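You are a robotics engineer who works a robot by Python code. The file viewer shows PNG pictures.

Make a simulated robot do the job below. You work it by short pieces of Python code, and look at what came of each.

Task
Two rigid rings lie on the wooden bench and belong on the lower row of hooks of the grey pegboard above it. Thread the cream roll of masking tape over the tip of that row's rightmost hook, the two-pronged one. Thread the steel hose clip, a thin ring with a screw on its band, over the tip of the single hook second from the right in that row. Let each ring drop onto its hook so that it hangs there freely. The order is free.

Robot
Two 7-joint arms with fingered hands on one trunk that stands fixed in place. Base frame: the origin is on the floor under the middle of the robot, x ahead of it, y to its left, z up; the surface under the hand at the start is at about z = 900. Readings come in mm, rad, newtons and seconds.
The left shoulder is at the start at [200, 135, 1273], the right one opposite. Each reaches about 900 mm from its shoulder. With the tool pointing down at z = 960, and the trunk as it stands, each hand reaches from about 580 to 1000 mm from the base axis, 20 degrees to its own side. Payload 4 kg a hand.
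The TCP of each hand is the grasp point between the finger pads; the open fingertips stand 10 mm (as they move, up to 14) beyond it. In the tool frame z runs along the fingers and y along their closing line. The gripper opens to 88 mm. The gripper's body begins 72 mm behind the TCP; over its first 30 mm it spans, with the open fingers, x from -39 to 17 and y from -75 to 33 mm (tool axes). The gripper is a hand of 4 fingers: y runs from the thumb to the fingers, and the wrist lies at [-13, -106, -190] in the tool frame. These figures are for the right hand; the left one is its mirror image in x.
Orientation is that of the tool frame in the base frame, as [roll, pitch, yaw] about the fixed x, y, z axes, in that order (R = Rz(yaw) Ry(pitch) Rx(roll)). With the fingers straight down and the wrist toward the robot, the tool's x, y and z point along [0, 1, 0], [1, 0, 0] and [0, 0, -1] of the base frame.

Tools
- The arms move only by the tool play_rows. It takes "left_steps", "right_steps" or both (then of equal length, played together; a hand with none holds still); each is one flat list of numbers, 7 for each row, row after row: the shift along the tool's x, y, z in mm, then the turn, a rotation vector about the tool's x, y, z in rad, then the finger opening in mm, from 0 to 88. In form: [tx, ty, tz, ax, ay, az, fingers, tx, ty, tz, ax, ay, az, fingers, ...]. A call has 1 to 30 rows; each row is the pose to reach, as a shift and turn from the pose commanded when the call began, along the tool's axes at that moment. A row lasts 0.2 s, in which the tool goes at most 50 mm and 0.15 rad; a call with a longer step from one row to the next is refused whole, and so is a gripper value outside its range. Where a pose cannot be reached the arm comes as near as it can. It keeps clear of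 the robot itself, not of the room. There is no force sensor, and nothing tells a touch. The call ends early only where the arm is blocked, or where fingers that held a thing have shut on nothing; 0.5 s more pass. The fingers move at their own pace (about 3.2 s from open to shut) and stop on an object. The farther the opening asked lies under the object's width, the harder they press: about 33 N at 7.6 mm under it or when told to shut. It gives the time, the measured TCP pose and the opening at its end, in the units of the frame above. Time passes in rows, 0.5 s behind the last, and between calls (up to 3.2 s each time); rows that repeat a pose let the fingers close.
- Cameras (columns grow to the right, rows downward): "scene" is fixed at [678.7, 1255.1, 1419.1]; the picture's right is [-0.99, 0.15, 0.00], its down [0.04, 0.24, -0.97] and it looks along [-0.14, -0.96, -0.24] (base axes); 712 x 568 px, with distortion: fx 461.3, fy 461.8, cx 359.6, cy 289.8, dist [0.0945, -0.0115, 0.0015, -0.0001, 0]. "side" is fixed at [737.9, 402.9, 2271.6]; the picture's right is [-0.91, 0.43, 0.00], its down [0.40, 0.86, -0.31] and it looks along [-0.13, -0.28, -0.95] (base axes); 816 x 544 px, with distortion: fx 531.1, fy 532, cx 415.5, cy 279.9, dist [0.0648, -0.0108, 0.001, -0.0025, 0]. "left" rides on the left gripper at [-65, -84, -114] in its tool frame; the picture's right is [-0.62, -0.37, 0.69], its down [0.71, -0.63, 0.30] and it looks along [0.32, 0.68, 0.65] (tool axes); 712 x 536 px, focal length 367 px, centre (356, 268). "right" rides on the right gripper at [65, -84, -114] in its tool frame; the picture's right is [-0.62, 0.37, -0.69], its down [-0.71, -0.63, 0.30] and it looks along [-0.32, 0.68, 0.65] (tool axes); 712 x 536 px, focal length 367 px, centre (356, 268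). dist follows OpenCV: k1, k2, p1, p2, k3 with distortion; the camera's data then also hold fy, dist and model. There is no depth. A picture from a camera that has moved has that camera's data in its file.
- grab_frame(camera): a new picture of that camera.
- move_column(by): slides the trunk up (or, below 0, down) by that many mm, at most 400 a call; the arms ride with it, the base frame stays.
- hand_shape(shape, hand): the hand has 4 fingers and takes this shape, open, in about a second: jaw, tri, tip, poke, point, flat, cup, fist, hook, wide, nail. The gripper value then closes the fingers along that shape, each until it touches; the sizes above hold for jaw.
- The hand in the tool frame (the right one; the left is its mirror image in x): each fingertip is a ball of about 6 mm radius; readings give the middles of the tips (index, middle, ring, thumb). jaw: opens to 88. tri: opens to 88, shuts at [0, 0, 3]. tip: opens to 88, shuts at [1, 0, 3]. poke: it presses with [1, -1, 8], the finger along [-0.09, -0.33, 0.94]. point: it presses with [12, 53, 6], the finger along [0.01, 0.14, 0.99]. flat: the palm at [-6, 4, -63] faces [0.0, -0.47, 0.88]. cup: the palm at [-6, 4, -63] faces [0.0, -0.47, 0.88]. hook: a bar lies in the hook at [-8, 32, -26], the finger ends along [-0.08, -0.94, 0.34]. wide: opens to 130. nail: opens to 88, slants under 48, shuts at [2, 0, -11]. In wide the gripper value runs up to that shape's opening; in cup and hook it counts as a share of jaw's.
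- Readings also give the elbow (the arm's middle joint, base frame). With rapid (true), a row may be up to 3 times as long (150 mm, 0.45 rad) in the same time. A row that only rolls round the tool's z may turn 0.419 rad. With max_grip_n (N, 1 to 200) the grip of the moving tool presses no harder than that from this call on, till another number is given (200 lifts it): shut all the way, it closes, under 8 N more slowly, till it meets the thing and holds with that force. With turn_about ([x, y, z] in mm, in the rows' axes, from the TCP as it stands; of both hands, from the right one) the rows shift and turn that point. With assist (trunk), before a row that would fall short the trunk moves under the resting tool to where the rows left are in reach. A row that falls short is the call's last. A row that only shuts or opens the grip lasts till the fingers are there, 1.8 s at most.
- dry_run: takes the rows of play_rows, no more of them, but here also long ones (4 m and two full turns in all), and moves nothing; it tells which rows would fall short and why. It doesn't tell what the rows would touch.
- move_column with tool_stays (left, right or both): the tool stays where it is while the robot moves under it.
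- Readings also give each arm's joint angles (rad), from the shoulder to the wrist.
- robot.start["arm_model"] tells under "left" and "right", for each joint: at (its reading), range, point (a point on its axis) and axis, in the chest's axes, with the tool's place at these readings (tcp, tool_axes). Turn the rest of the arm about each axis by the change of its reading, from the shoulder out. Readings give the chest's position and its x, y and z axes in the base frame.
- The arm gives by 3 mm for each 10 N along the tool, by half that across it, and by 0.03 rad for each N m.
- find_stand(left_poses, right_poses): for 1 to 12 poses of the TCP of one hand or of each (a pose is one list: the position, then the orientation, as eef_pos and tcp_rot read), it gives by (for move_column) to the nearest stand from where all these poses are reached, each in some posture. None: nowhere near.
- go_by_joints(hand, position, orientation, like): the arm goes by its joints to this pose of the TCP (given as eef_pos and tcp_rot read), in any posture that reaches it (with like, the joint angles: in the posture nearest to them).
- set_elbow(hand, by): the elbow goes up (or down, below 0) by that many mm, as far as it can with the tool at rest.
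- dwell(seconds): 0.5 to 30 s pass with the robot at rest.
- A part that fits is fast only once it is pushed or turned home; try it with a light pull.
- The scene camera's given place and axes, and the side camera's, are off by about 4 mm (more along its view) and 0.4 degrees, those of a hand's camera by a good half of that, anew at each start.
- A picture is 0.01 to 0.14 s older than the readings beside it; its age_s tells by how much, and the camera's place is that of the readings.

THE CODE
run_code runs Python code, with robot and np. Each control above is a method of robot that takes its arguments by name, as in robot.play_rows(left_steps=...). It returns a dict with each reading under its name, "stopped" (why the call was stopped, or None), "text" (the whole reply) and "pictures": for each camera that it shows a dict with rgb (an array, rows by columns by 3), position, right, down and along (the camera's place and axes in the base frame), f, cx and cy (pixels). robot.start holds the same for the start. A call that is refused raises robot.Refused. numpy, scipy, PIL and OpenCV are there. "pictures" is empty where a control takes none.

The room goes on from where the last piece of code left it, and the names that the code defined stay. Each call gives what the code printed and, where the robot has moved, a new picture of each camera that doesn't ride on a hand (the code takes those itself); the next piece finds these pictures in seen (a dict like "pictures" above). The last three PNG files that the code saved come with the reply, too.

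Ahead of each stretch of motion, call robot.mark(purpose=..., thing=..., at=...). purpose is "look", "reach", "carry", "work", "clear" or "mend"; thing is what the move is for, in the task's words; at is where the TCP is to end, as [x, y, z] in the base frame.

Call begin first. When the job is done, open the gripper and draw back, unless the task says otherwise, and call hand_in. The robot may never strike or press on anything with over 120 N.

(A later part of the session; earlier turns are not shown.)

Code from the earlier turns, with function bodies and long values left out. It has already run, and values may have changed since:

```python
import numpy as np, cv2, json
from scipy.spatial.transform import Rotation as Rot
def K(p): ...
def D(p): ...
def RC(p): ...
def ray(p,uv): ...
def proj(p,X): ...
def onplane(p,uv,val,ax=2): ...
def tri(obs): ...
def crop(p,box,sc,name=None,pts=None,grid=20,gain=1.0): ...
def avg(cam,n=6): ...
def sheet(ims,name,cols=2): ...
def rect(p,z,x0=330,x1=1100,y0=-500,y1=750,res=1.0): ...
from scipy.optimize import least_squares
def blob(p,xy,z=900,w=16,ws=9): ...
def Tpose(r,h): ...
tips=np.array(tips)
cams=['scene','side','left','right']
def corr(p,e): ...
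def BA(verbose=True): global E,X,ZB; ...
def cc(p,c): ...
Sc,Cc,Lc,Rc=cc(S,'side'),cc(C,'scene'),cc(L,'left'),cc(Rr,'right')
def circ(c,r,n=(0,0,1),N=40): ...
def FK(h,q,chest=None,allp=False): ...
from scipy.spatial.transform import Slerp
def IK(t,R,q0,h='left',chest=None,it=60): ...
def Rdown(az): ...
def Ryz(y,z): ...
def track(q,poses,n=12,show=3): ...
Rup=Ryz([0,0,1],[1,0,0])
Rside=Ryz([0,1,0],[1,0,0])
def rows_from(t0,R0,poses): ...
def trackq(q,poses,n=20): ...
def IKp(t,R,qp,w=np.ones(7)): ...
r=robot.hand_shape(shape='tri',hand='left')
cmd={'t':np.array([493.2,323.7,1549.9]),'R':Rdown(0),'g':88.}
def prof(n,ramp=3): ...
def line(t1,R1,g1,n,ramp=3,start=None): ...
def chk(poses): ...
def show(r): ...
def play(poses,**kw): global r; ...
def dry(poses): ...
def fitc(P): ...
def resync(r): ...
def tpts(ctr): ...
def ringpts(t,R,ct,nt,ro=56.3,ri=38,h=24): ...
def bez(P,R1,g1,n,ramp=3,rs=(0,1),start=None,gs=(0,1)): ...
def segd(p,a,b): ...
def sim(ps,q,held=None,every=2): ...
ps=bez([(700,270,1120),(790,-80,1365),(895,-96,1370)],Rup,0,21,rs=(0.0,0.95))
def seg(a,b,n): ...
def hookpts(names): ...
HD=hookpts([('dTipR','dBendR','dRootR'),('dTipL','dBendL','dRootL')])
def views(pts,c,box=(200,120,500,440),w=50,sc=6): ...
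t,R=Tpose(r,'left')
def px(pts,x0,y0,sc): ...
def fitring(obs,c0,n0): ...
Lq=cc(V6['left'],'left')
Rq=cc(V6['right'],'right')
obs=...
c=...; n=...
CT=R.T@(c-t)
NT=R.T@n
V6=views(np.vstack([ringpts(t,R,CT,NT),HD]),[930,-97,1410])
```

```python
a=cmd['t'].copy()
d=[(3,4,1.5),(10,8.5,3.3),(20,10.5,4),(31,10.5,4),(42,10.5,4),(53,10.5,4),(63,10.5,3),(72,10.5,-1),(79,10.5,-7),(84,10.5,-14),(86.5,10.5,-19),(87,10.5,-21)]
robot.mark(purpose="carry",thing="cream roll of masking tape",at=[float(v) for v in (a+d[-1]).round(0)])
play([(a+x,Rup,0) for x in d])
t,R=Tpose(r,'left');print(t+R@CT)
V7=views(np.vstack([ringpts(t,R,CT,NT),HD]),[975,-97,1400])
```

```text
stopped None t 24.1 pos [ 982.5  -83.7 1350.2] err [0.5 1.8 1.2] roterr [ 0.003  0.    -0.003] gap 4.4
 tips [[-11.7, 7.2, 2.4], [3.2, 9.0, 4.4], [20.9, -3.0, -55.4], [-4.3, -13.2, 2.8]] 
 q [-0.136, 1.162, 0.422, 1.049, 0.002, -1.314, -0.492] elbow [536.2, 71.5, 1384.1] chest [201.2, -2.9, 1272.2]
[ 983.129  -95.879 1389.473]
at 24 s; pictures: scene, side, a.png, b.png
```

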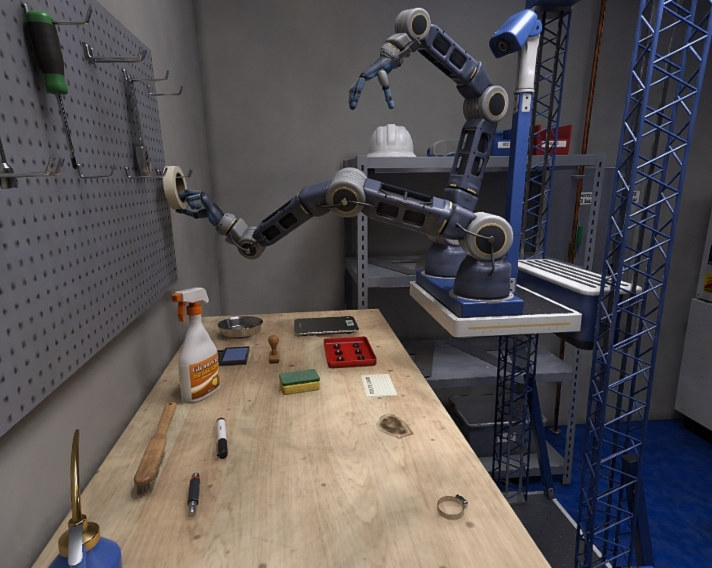

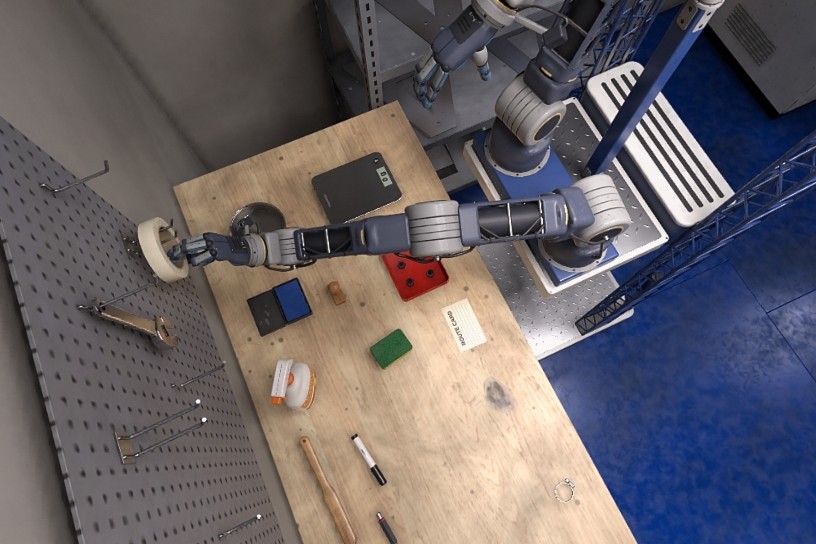

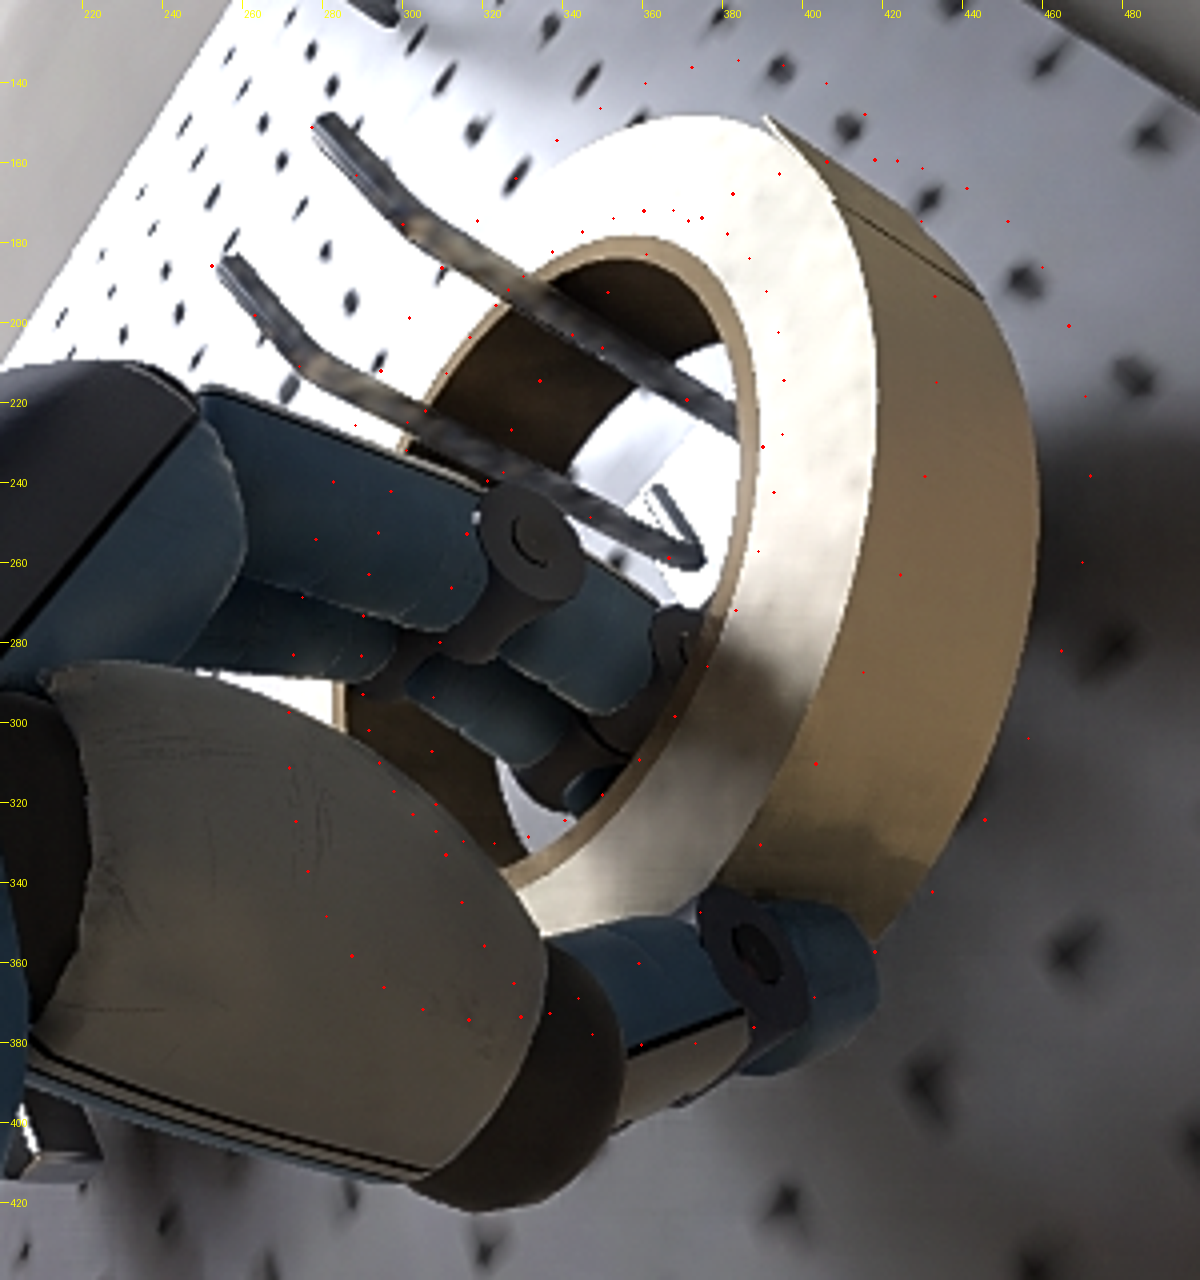

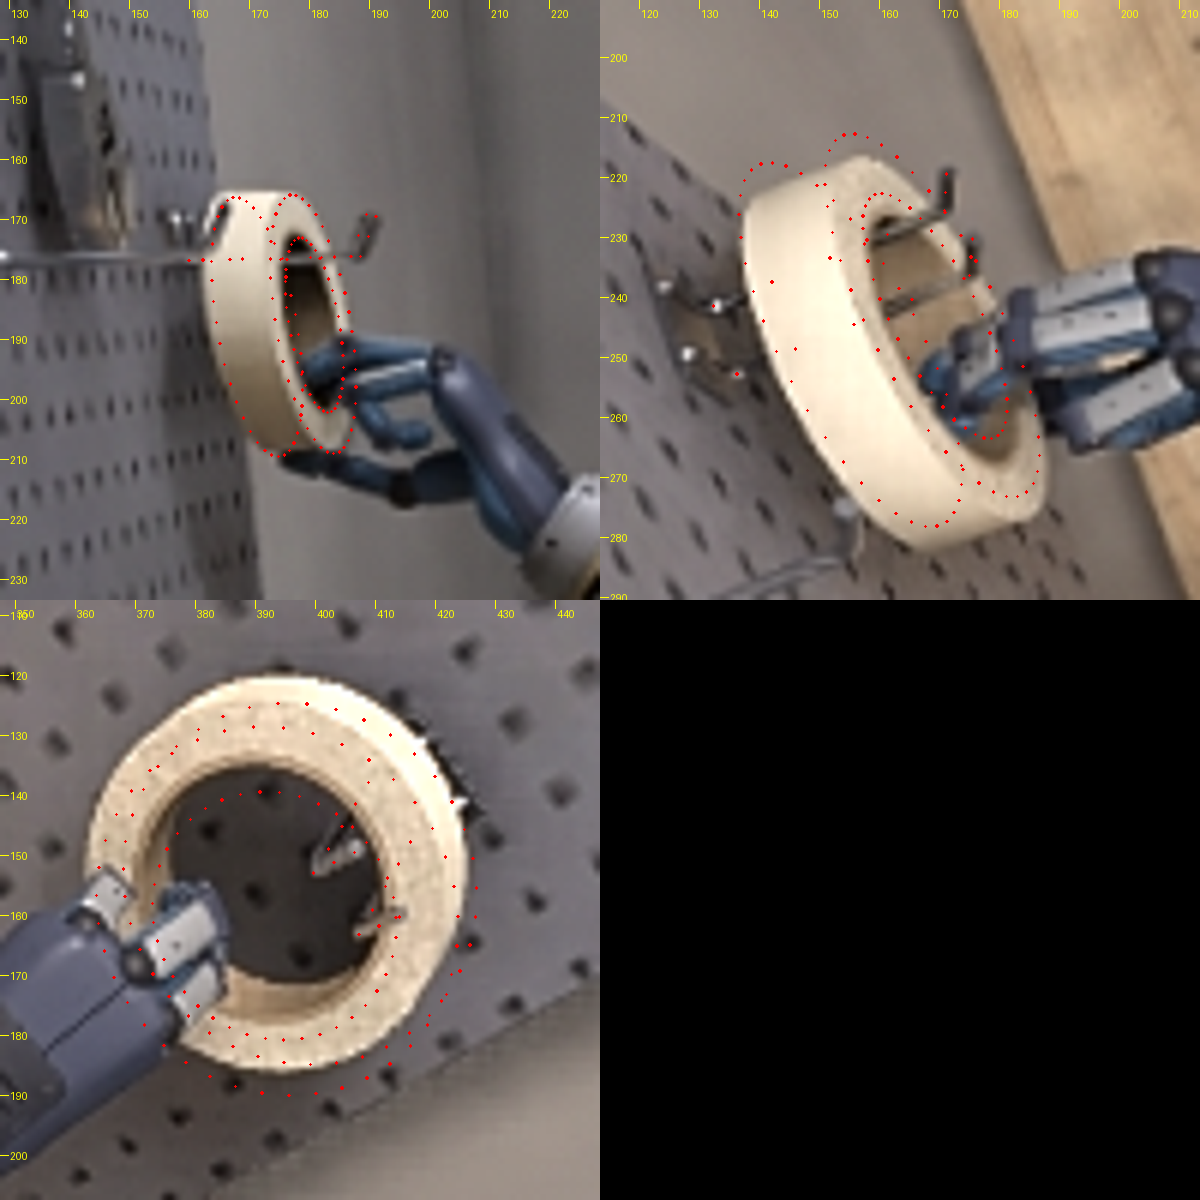

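```python
a=cmd['t'].copy()
robot.mark(purpose="carry",thing="cream roll of masking tape",at=[float(v) for v in (a+[0,-8,-4.5]).round(0)])
play([(a+[0,-4.5,-2],Rup,0),(a+[0,-8,-4.5],Rup,0)])
robot.mark(purpose="clear",thing="cream roll of masking tape",at=[float(v) for v in (a+[0,-11,-11]).round(0)])
play([(a+x,Rup,48) for x in [(0,-8,-4.5),(0,-8.5,-5),(0,-9,-5.5),(0,-9.5,-6.5),(0,-10,-8),(0,-10.5,-9.5),(0,-11,-11)]])
t,R=Tpose(r,'left')
V8=views(np.vstack([ringpts(np.array([983,-97.2,1385]),np.eye(3),[0,0,0],[1,0,0]),HD]),[975,-97,1400])
```

```text
stopped None t 24.8 pos [ 981.2  -91.  1346.1] err [-0.8  2.5  1.6] roterr [ 0.003 -0.002  0.001] gap 5.2
 tips [[-8.4, 7.8, 4.4], [6.0, 9.1, 4.5], [20.9, -3.0, -55.4], [-1.2, -14.2, 3.7]] 
 q [-0.152, 1.178, 0.424, 1.03, 0.005, -1.316, -0.501] elbow [540.4, 65.9, 1379.8] chest [201.2, -3.0, 1272.3]
stopped None t 27.3 pos [ 982.9  -95.4 1336.9] err [ 0.9  1.1 -1.1] roterr [ 0.     0.    -0.001] gap 47.8
 tips [[-8.4, 29.9, 3.9], [6.3, 30.7, 2.9], [20.8, -6.0, -46.8], [0.0, -31.8, 2.5]] 
 q [-0.159, 1.194, 0.422, 1.016, 0.005, -1.319, -0.501] elbow [542.6, 63.6, 1372.4] chest [201.2, -2.9, 1272.2]
at 27 s; pictures: scene, side, a.png, b.png
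```

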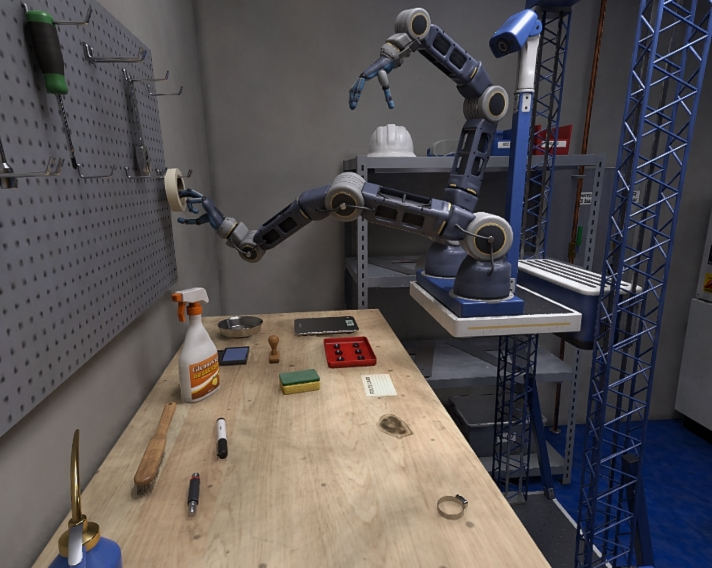

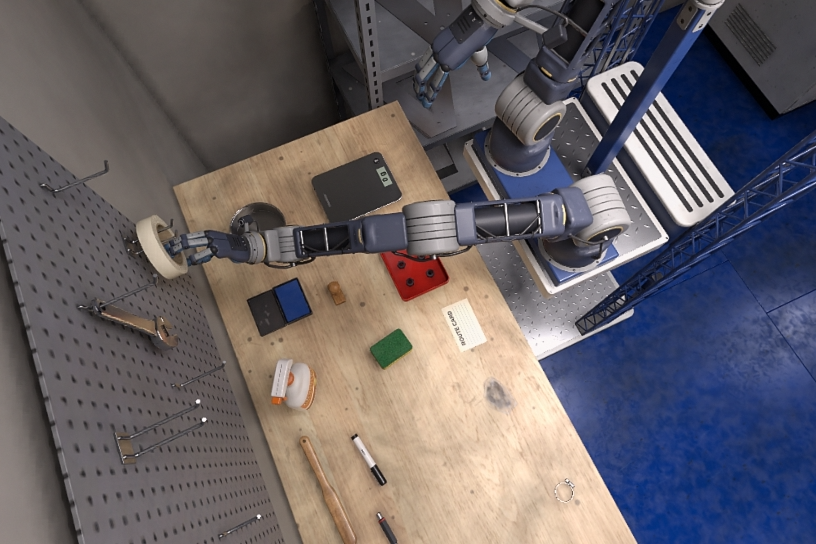

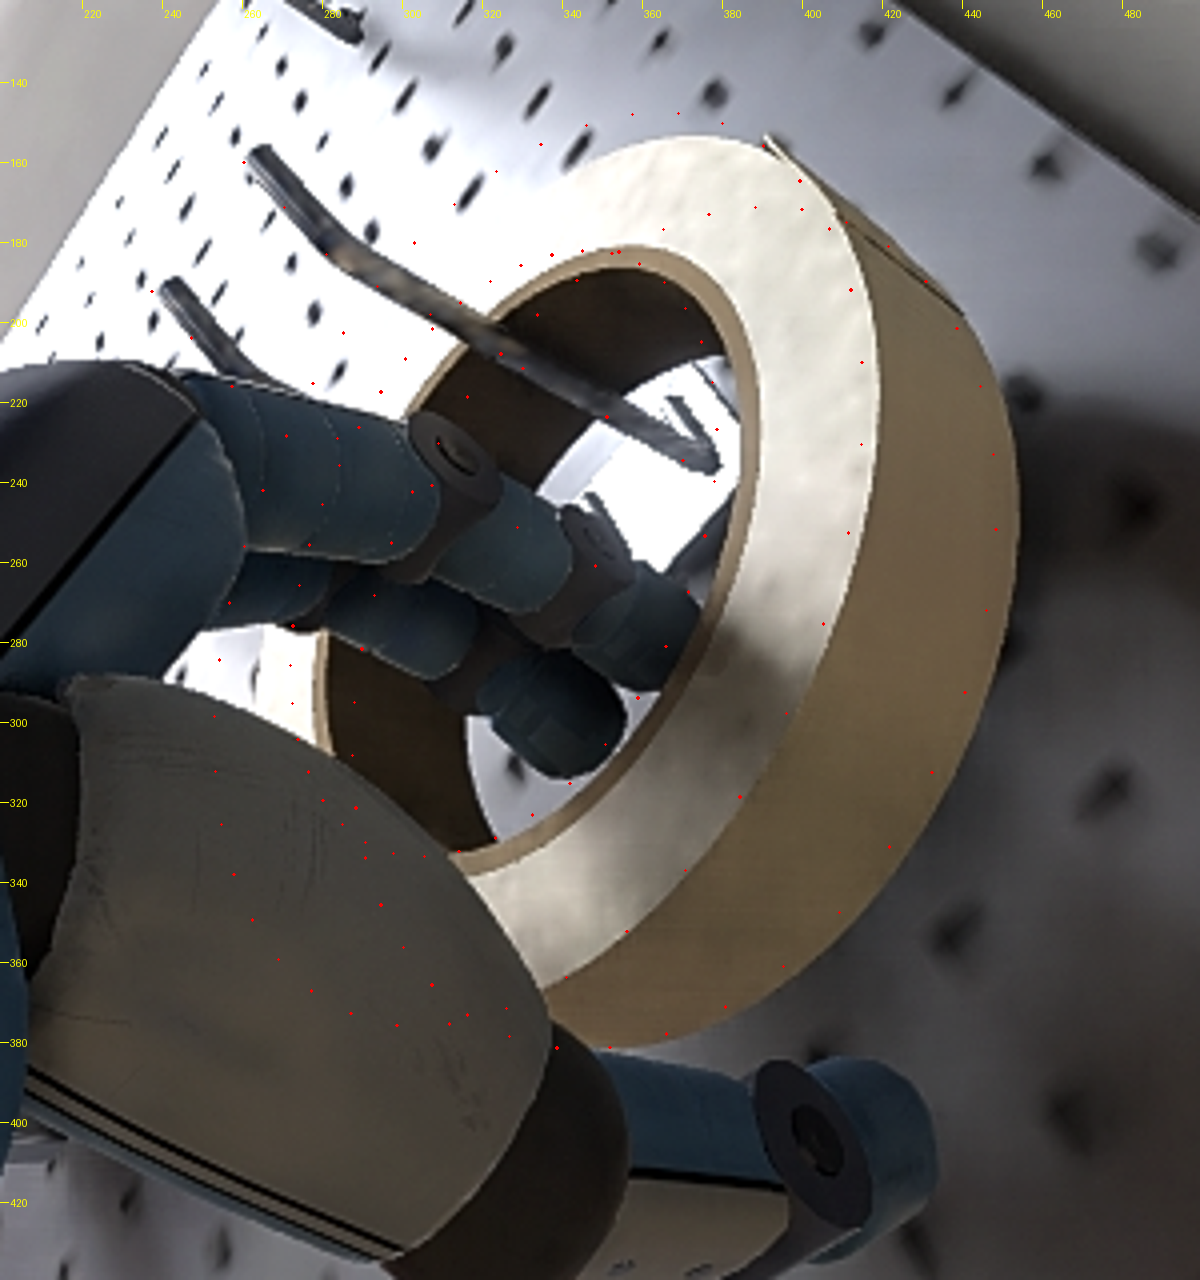

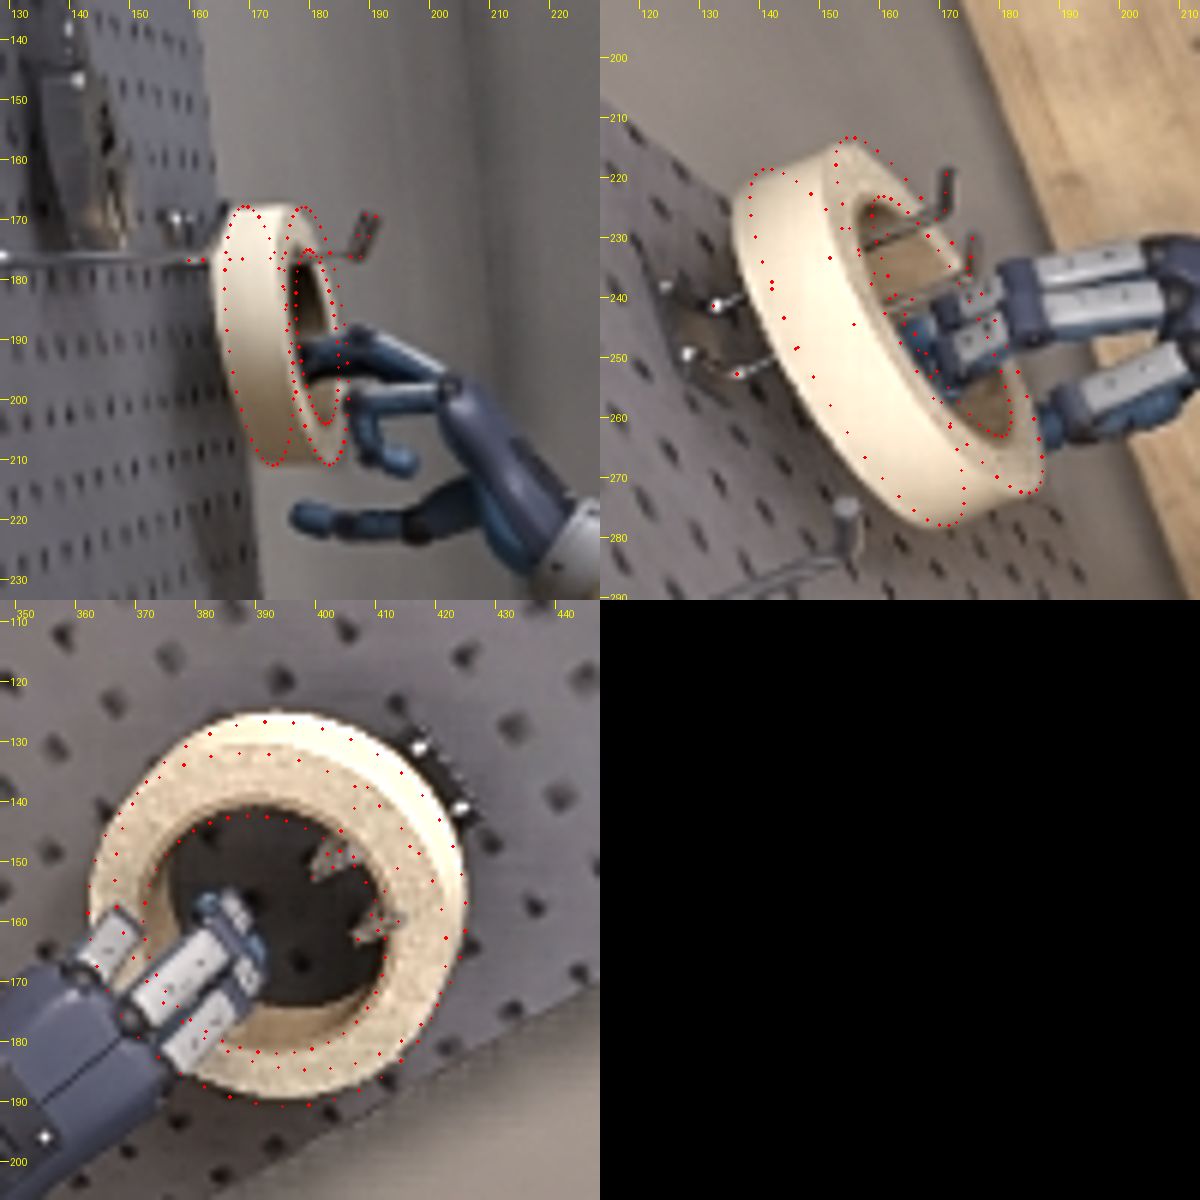

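```python
CC=np.array([445.9,632.1])
def cpts(c,r_=21): return np.vstack([circ((*c,908.6),r_),circ((*c,899.6),r_)])
sheet([crop(V8['side'],(540,465,590,515),12,grid=10,pts=proj(Sc,cpts(CC)[:40])),crop(V8['scene'],(427,481,477,531),12,grid=10,pts=proj(Cc,cpts(CC)))],'b.png')
a=cmd['t'].copy()
back=[(a+x,Rup,48) for x in [(-6,0,0),(-20,0,0),(-42,0,0),(-68,2,0)]]
for az in [100,110]:
    Rc_=Rdown(az)
    go=bez([(800,-60,1320),(470,590,1200),(*CC,965)],Rc_,62,26,start=back[-1],rs=(0,.92),ramp=2)
    print(az,chk(back+go));q=sim(back+go,r['left_joint angles'],every=3)
    dn=line((*CC,910),Rc_,62,3,start=go[-1]);q=sim(dn,q,every=9)
    up=bez([(*CC,1150),(740,180,1428),(900,156,1428)],Rside,0,26,start=dn[-1],rs=(0.05,.95));q=sim(up,q,every=3)
    q=sim(line((980,156,1403),Rside,0,4,start=up[-1]),q)
```

```text
100 (np.float64(41.007948069665154), 0.09999834709780235, 30)
0 [ 976.  -96. 1338.] [-0.16  1.18  0.42  1.04  0.01 -1.34 -0.51] 0.0 elb [ 539.   63. 1376.] bottle axis 277.0 rhand 248.0
3 [ 914.  -94. 1338.] [-0.12  1.04  0.45  1.4   0.04 -1.55 -0.52] 0.0 elb [ 522.   77. 1425.] bottle axis 277.0 rhand 209.0
6 [ 850.  -41. 1323.] [-0.03  0.91  0.55  1.75  0.24 -1.75 -0.5 ] 0.0 elb [ 503.  106. 1467.] bottle axis 240.0 rhand 195.0
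9 [ 777.   55. 1298.] [ 0.17  0.79  0.69  2.09  0.51 -1.87 -0.36] 0.0 elb [ 476.  157. 1504.] bottle axis 208.0 rhand 214.0
12 [ 712.  155. 1269.] [ 0.41  0.69  0.81  2.33  0.74 -1.83 -0.19] 0.0 elb [ 439.  209. 1533.] bottle axis 223.0 rhand 247.0
15 [ 651.  257. 1236.] [ 0.7   0.58  0.87  2.48  0.87 -1.61 -0.09] 0.0 elb [ 384.  253. 1559.] bottle axis 289.0 rhand 282.0
18 [ 594.  358. 1197.] [ 1.    0.51  0.84  2.51  0.89 -1.29 -0.1 ] 0.0 elb [ 329.  285. 1574.] bottle axis 362.0 rhand 325.0
21 [ 539.  458. 1149.] [ 1.22  0.55  0.73  2.39  0.93 -0.99 -0.26] 0.0 elb [ 295.  323. 1565.] bottle axis 410.0 rhand 360.0
24 [ 489.  551. 1086.] [ 1.29  0.7   0.57  2.14  1.14 -0.8  -0.58] 0.0 elb [ 289.  374. 1527.] bottle axis 482.0 rhand 394.0
27 [451. 623. 996.] [ 1.31  0.96  0.43  1.85  1.27 -0.73 -0.81] 0.0 elb [ 297.  433. 1452.] bottle axis 557.0 rhand 422.0
29 [446. 632. 965.] [ 1.31  1.03  0.41  1.81  1.2  -0.73 -0.76] 0.0 elb [ 299.  446. 1426.] bottle axis 567.0 rhand 426.0
0 [446. 632. 950.] [ 1.3   1.07  0.4   1.79  1.17 -0.73 -0.74] 0.0 elb [ 301.  451. 1414.] bottle axis 567.0 rhand 428.0
2 [446. 632. 910.] [ 1.29  1.17  0.39  1.74  1.09 -0.75 -0.68] 0.0 elb [ 307.  462. 1380.] bottle axis 567.0 rhand 429.0
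0 [446. 632. 918.] [ 1.29  1.15  0.39  1.75  1.1  -0.74 -0.69] 0.0 elb [ 306.  460. 1388.] bottle axis 566.0 rhand 429.0
3 [ 460.  610. 1006.] [ 1.35  0.92  0.48  1.93  1.13 -0.69 -0.64] 0.0 elb [ 282.  430. 1463.] bottle axis 549.0 rhand 422.0
6 [ 499.  555. 1101.] [ 1.44  0.68  0.65  2.15  1.06 -0.63 -0.4 ] 0.0 elb [ 254.  378. 1533.] bottle axis 509.0 rhand 401.0
9 [ 549.  486. 1181.] [ 1.5   0.49  0.87  2.29  1.01 -0.61 -0.11] 0.0 elb [ 241.  322. 1578.] bottle axis 461.0 rhand 372.0
12 [ 605.  412. 1251.] [ 1.5   0.35  1.08  2.34  0.99 -0.65  0.18] 0.0 elb [ 242.  271. 1604.] bottle axis 384.0 rhand 339.0
15 [ 669.  337. 1313.] [ 1.35  0.32  1.21  2.3   1.02 -0.81  0.37] 0.0 elb [ 260.  248. 1610.] bottle axis 320.0 rhand 293.0
18 [ 739.  261. 1367.] [ 1.04  0.43  1.2   2.16  1.01 -1.1   0.46] 0.0 elb [ 312.  258. 1593.] bottle axis 280.0 rhand 255.0
21 [ 822.  192. 1411.] [ 0.69  0.63  1.1   1.89  0.86 -1.34  0.48] 0.0 elb [ 395.  253. 1553.] bottle axis 270.0 rhand 229.0
24 [ 895.  157. 1428.] [ 0.47  0.79  1.02  1.58  0.77 -1.36  0.4 ] 0.0 elb [ 454.  229. 1511.] bottle axis 271.0 rhand 235.0
25 [ 900.  156. 1428.] [ 0.46  0.8   1.02  1.56  0.76 -1.36  0.39] 0.0 elb [ 458.  228. 1507.] bottle axis 271.0 rhand 236.0
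0 [ 913.  156. 1424.] [ 0.44  0.84  1.    1.5   0.75 -1.34  0.37] 0.0 elb [ 467.  225. 1498.] bottle axis 267.0 rhand 242.0
2 [ 971.  156. 1406.] [ 0.32  0.99  0.95  1.22  0.7  -1.25  0.28] 0.0 elb [ 505.  204. 1453.] bottle axis 257.0 rhand 267.0
3 [ 980.  156. 1403.] [ 0.3   1.01  0.94  1.17  0.69 -1.23  0.27] 0.0 elb [ 511.  200. 1445.] bottle axis 257.0 rhand 270.0
110 (np.float64(41.007948069665154), 0.1049319712741681, 30)
0 [ 976.  -96. 1338.] [-0.16  1.18  0.42  1.04  0.01 -1.34 -0.51] 0.0 elb [ 539.   63. 1376.] bottle axis 277.0 rhand 248.0
3 [ 914.  -94. 1338.] [-0.12  1.04  0.45  1.4   0.04 -1.55 -0.52] 0.0 elb [ 522.   77. 1425.] bottle axis 277.0 rhand 209.0
6 [ 850.  -41. 1323.] [-0.03  0.92  0.55  1.74  0.25 -1.76 -0.5 ] 0.0 elb [ 505.  105. 1464.] bottle axis 241.0 rhand 195.0
9 [ 777.   55. 1298.] [ 0.16  0.82  0.71  2.06  0.53 -1.92 -0.36] 0.0 elb [ 482.  155. 1498.] bottle axis 208.0 rhand 215.0
12 [ 712.  155. 1269.] [ 0.41  0.74  0.85  2.3   0.79 -1.9  -0.18] 0.0 elb [ 449.  211. 1522.] bottle axis 223.0 rhand 249.0
15 [ 651.  257. 1236.] [ 0.71  0.65  0.94  2.44  0.95 -1.71 -0.08] 0.0 elb [ 397.  263. 1546.] bottle axis 284.0 rhand 290.0
18 [ 594.  358. 1197.] [ 1.03  0.58  0.94  2.47  1.01 -1.41 -0.1 ] 0.0 elb [ 337.  303. 1560.] bottle axis 351.0 rhand 336.0
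21 [ 539.  458. 1149.] [ 1.26  0.62  0.86  2.36  1.08 -1.13 -0.28] 0.0 elb [ 295.  343. 1551.] bottle axis 402.0 rhand 374.0
24 [ 489.  551. 1086.] [ 1.36  0.77  0.72  2.1   1.27 -0.98 -0.59] 0.0 elb [ 279.  395. 1510.] bottle axis 479.0 rhand 406.0
27 [451. 623. 996.] [ 1.38  1.03  0.59  1.8   1.36 -0.93 -0.81] 0.0 elb [ 281.  448. 1432.] bottle axis 560.0 rhand 427.0
29 [446. 632. 965.] [ 1.38  1.1   0.56  1.76  1.3  -0.92 -0.78] 0.0 elb [ 284.  459. 1407.] bottle axis 570.0 rhand 429.0
0 [446. 632. 950.] [ 1.37  1.13  0.55  1.74  1.27 -0.91 -0.76] 0.0 elb [ 287.  463. 1396.] bottle axis 570.0 rhand 429.0
2 [446. 632. 910.] [ 1.35  1.23  0.52  1.69  1.21 -0.91 -0.7 ] 0.0 elb [ 295.  471. 1363.] bottle axis 570.0 rhand 429.0
0 [446. 632. 918.] [ 1.35  1.21  0.52  1.7   1.22 -0.91 -0.71] 0.0 elb [ 293.  470. 1370.] bottle axis 570.0 rhand 429.0
3 [ 460.  610. 1006.] [ 1.42  0.98  0.62  1.89  1.25 -0.87 -0.66] 0.0 elb [ 268.  444. 1446.] bottle axis 551.0 rhand 426.0
6 [ 499.  555. 1101.] [ 1.51  0.74  0.79  2.12  1.21 -0.79 -0.44] 0.0 elb [ 243.  395. 1519.] bottle axis 508.0 rhand 410.0
9 [ 549.  486. 1181.] [ 1.55  0.55  1.    2.27  1.17 -0.74 -0.18] 0.0 elb [ 234.  340. 1568.] bottle axis 458.0 rhand 384.0
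12 [ 605.  412. 1251.] [ 1.54  0.42  1.2   2.32  1.13 -0.77  0.1 ] 0.0 elb [ 239.  291. 1595.] bottle axis 382.0 rhand 353.0
15 [ 669.  337. 1313.] [ 1.38  0.39  1.31  2.29  1.11 -0.92  0.32] 0.0 elb [ 261.  270. 1601.] bottle axis 319.0 rhand 302.0
18 [ 739.  261. 1367.] [ 1.06  0.48  1.26  2.15  1.04 -1.17  0.44] 0.0 elb [ 317.  271. 1586.] bottle axis 280.0 rhand 255.0
21 [ 822.  192. 1411.] [ 0.7   0.66  1.14  1.89  0.86 -1.37  0.47] 0.0 elb [ 398.  258. 1548.] bottle axis 270.0 rhand 231.0
24 [ 895.  157. 1428.] [ 0.49  0.81  1.05  1.58  0.75 -1.37  0.38] 0.0 elb [ 456.  233. 1507.] bottle axis 271.0 rhand 237.0
25 [ 900.  156. 1428.] [ 0.47  0.82  1.05  1.56  0.75 -1.37  0.37] 0.0 elb [ 460.  232. 1504.] bottle axis 271.0 rhand 239.0
0 [ 913.  156. 1424.] [ 0.45  0.85  1.03  1.5   0.73 -1.35  0.36] 0.0 elb [ 469.  228. 1494.] bottle axis 267.0 rhand 245.0
2 [ 971.  156. 1406.] [ 0.33  1.    0.97  1.22  0.68 -1.26  0.27] 0.0 elb [ 506.  207. 1450.] bottle axis 257.0 rhand 270.0
3 [ 980.  156. 1403.] [ 0.31  1.02  0.97  1.17  0.68 -1.24  0.26] 0.0 elb [ 511.  202. 1442.] bottle axis 257.0 rhand 273.0
at 27 s; pictures: b.png
```

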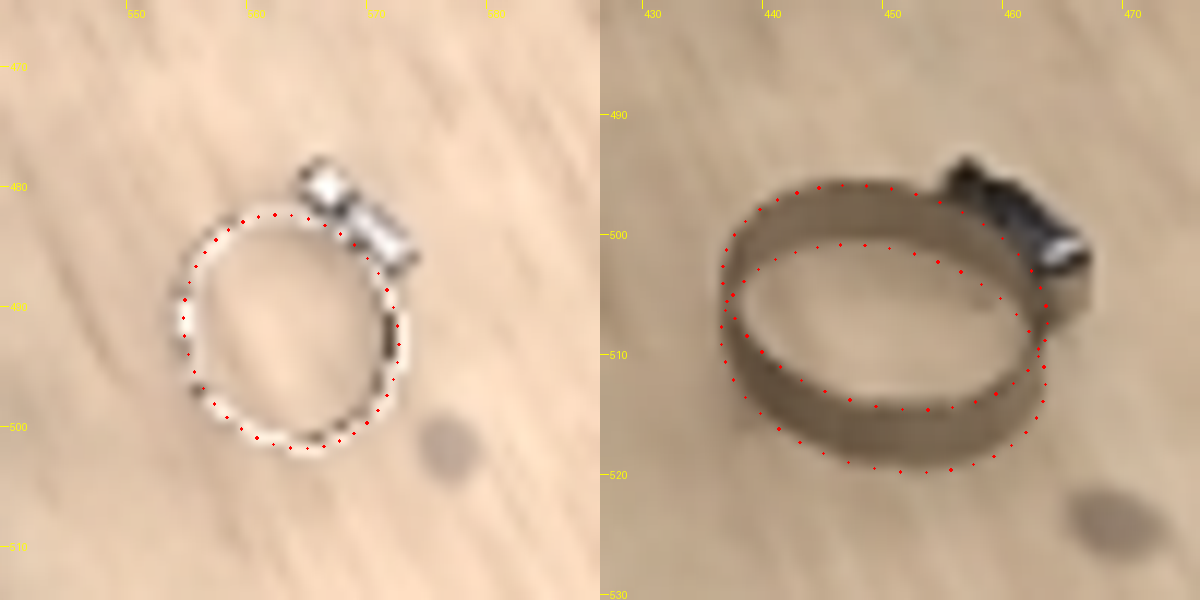

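```python
# mast as a vertical line: intersect the plan-view rays of two cameras
for us,uc in [((780,185),(655,60)),((770,175),(636,60)),((785,200),(690,60))]:
    o1,d1=ray(Sc,us);o2,d2=ray(Cc,uc);k=np.linalg.solve(np.array([d1[:2],-d2[:2]]).T,(o2-o1)[:2]);print((o1+k[0]*d1).round(0),(o2+k[1]*d2).round(0))
Rc_=Rdown(110)
back=[(a+x,Rup,48) for x in [(-6,0,0),(-20,0,0),(-42,0,0),(-68,2,0)]]
def prof(n,ramp=3):
    r0,r1=ramp if isinstance(ramp,tuple) else (ramp,ramp)
    v=np.minimum(1,np.minimum((np.arange(n)+.7)/(r0+.2),(n-np.arange(n)-.5)/(r1+.5)));return np.cumsum(v)/v.sum()
go=bez([(800,-70,1325),(480,570,1170),(*CC,955)],Rc_,62,26,start=back[-1],rs=(0,.9),ramp=(0.7,2.5))
q=sim(back+go,r['left_joint angles'],every=4);dry(back+go)
```

```text
[ -88.  258. 1365.] [ -88.  258. 1642.]
[ -62.  238. 1391.] [ -62.  238. 1647.]
[-149.  277. 1286.] [-149.  277. 1637.]
0 [ 976.  -96. 1338.] [-0.16  1.18  0.42  1.04  0.01 -1.34 -0.51] 0.0 elb [ 539.   63. 1376.] bottle axis 277.0 rhand 248.0
4 [ 887.  -80. 1333.] [-0.1   0.99  0.49  1.54  0.12 -1.64 -0.53] 0.0 elb [ 515.   85. 1443.] bottle axis 267.0 rhand 199.0
8 [ 785.   38. 1297.] [ 0.12  0.84  0.7   2.02  0.5  -1.92 -0.38] 0.0 elb [ 488.  146. 1491.] bottle axis 211.0 rhand 211.0
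12 [ 701.  169. 1254.] [ 0.45  0.76  0.88  2.32  0.84 -1.91 -0.16] 0.0 elb [ 450.  222. 1518.] bottle axis 227.0 rhand 259.0
16 [ 624.  300. 1204.] [ 0.85  0.67  0.97  2.46  1.01 -1.62 -0.07] 0.0 elb [ 381.  294. 1541.] bottle axis 317.0 rhand 320.0
20 [ 552.  431. 1142.] [ 1.22  0.68  0.91  2.38  1.09 -1.25 -0.24] 0.0 elb [ 311.  352. 1538.] bottle axis 378.0 rhand 378.0
24 [ 487.  553. 1061.] [ 1.37  0.86  0.74  2.03  1.33 -1.04 -0.65] 0.0 elb [ 281.  415. 1485.] bottle axis 482.0 rhand 416.0
28 [447. 630. 961.] [ 1.4   1.13  0.6   1.76  1.27 -0.96 -0.78] 0.0 elb [ 276.  464. 1399.] bottle axis 568.0 rhand 429.0
29 [446. 632. 955.] [ 1.4   1.14  0.6   1.74  1.26 -0.95 -0.78] 0.0 elb [ 277.  466. 1394.] bottle axis 570.0 rhand 429.0
(np.float64(40.22863310030545), 0.10555453416593799, 30) every row is in reach
left fingertips at the last pose, as now bent (base frame): [[442.0, 662.0, 951.0], [428.0, 657.0, 952.0], [427.0, 618.0, 1002.0], [456.0, 602.0, 953.0]]
at 27 s; pictures: scene, side
```

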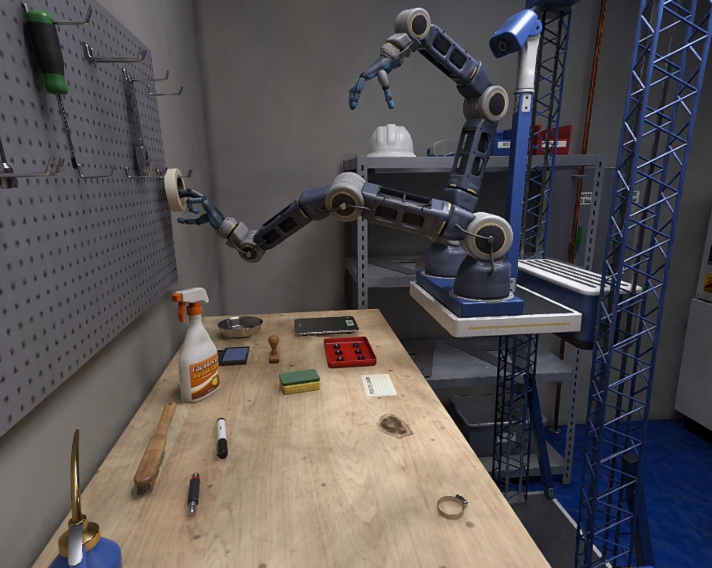

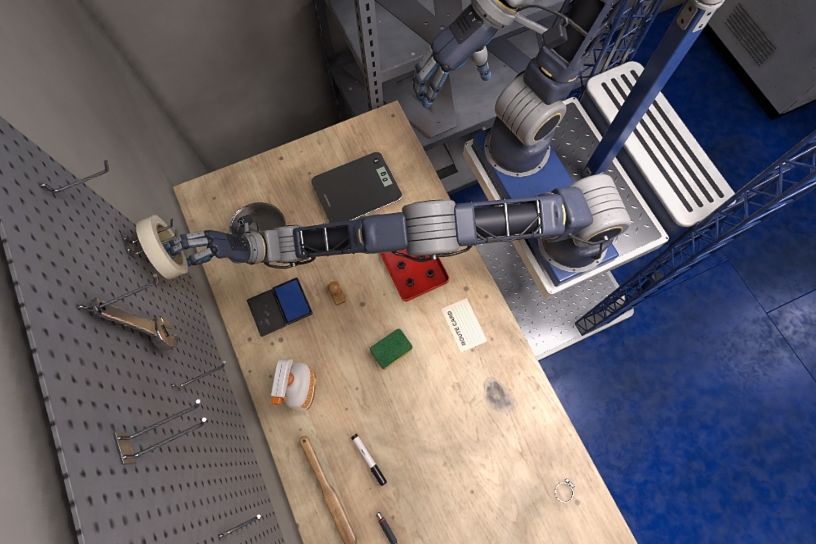

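```python
robot.mark(purpose="clear",thing="cream roll of masking tape",at=[float(v) for v in back[-1][0].round(0)])
play(line(back[-1][0],Rup,48,5,ramp=(2,1)))
if not r['stopped']:
    robot.mark(purpose="reach",thing="steel hose clip",at=[446,632,910])
    play(bez([(800,-70,1325),(480,570,1170),(*CC,955)],Rc_,62,27,rs=(0,.9),ramp=(2,2.5)))
r9=r
V9=views(cpts(CC),[*CC,930],box=(280,200,560,480))
crop(V9['right'],(280,0,480,200),4,'c.png')
```

```text
stopped None t 28.7 pos [ 915.4  -93.5 1338.9] err [1.4 1.  0.9] roterr [-0.    -0.001 -0.002] gap 47.8
 tips [[-8.4, 29.9, 3.9], [6.3, 30.7, 2.9], [20.8, -6.0, -46.8], [0.0, -31.8, 2.5]] 
 q [-0.108, 1.037, 0.466, 1.41, 0.026, -1.552, -0.527] elbow [524.1, 81.9, 1426.9] chest [201.2, -2.9, 1271.9]
stopped None t 35.3 pos [445.4 632.3 956. ] err [-0.5  0.2  1. ] roterr [ 0.003  0.004 -0.002] gap 61.5
 tips [[-7.2, 36.1, 4.3], [7.2, 36.9, 2.9], [20.8, -6.0, -46.8], [-0.1, -36.7, 2.6]] 
 q [1.056, 1.028, 0.115, 1.747, 1.449, -0.597, -0.661] elbow [363.8, 419.1, 1425.4] chest [200.6, -2.3, 1272.0]
at 35 s; pictures: scene, side, a.png, b.png, c.png
```

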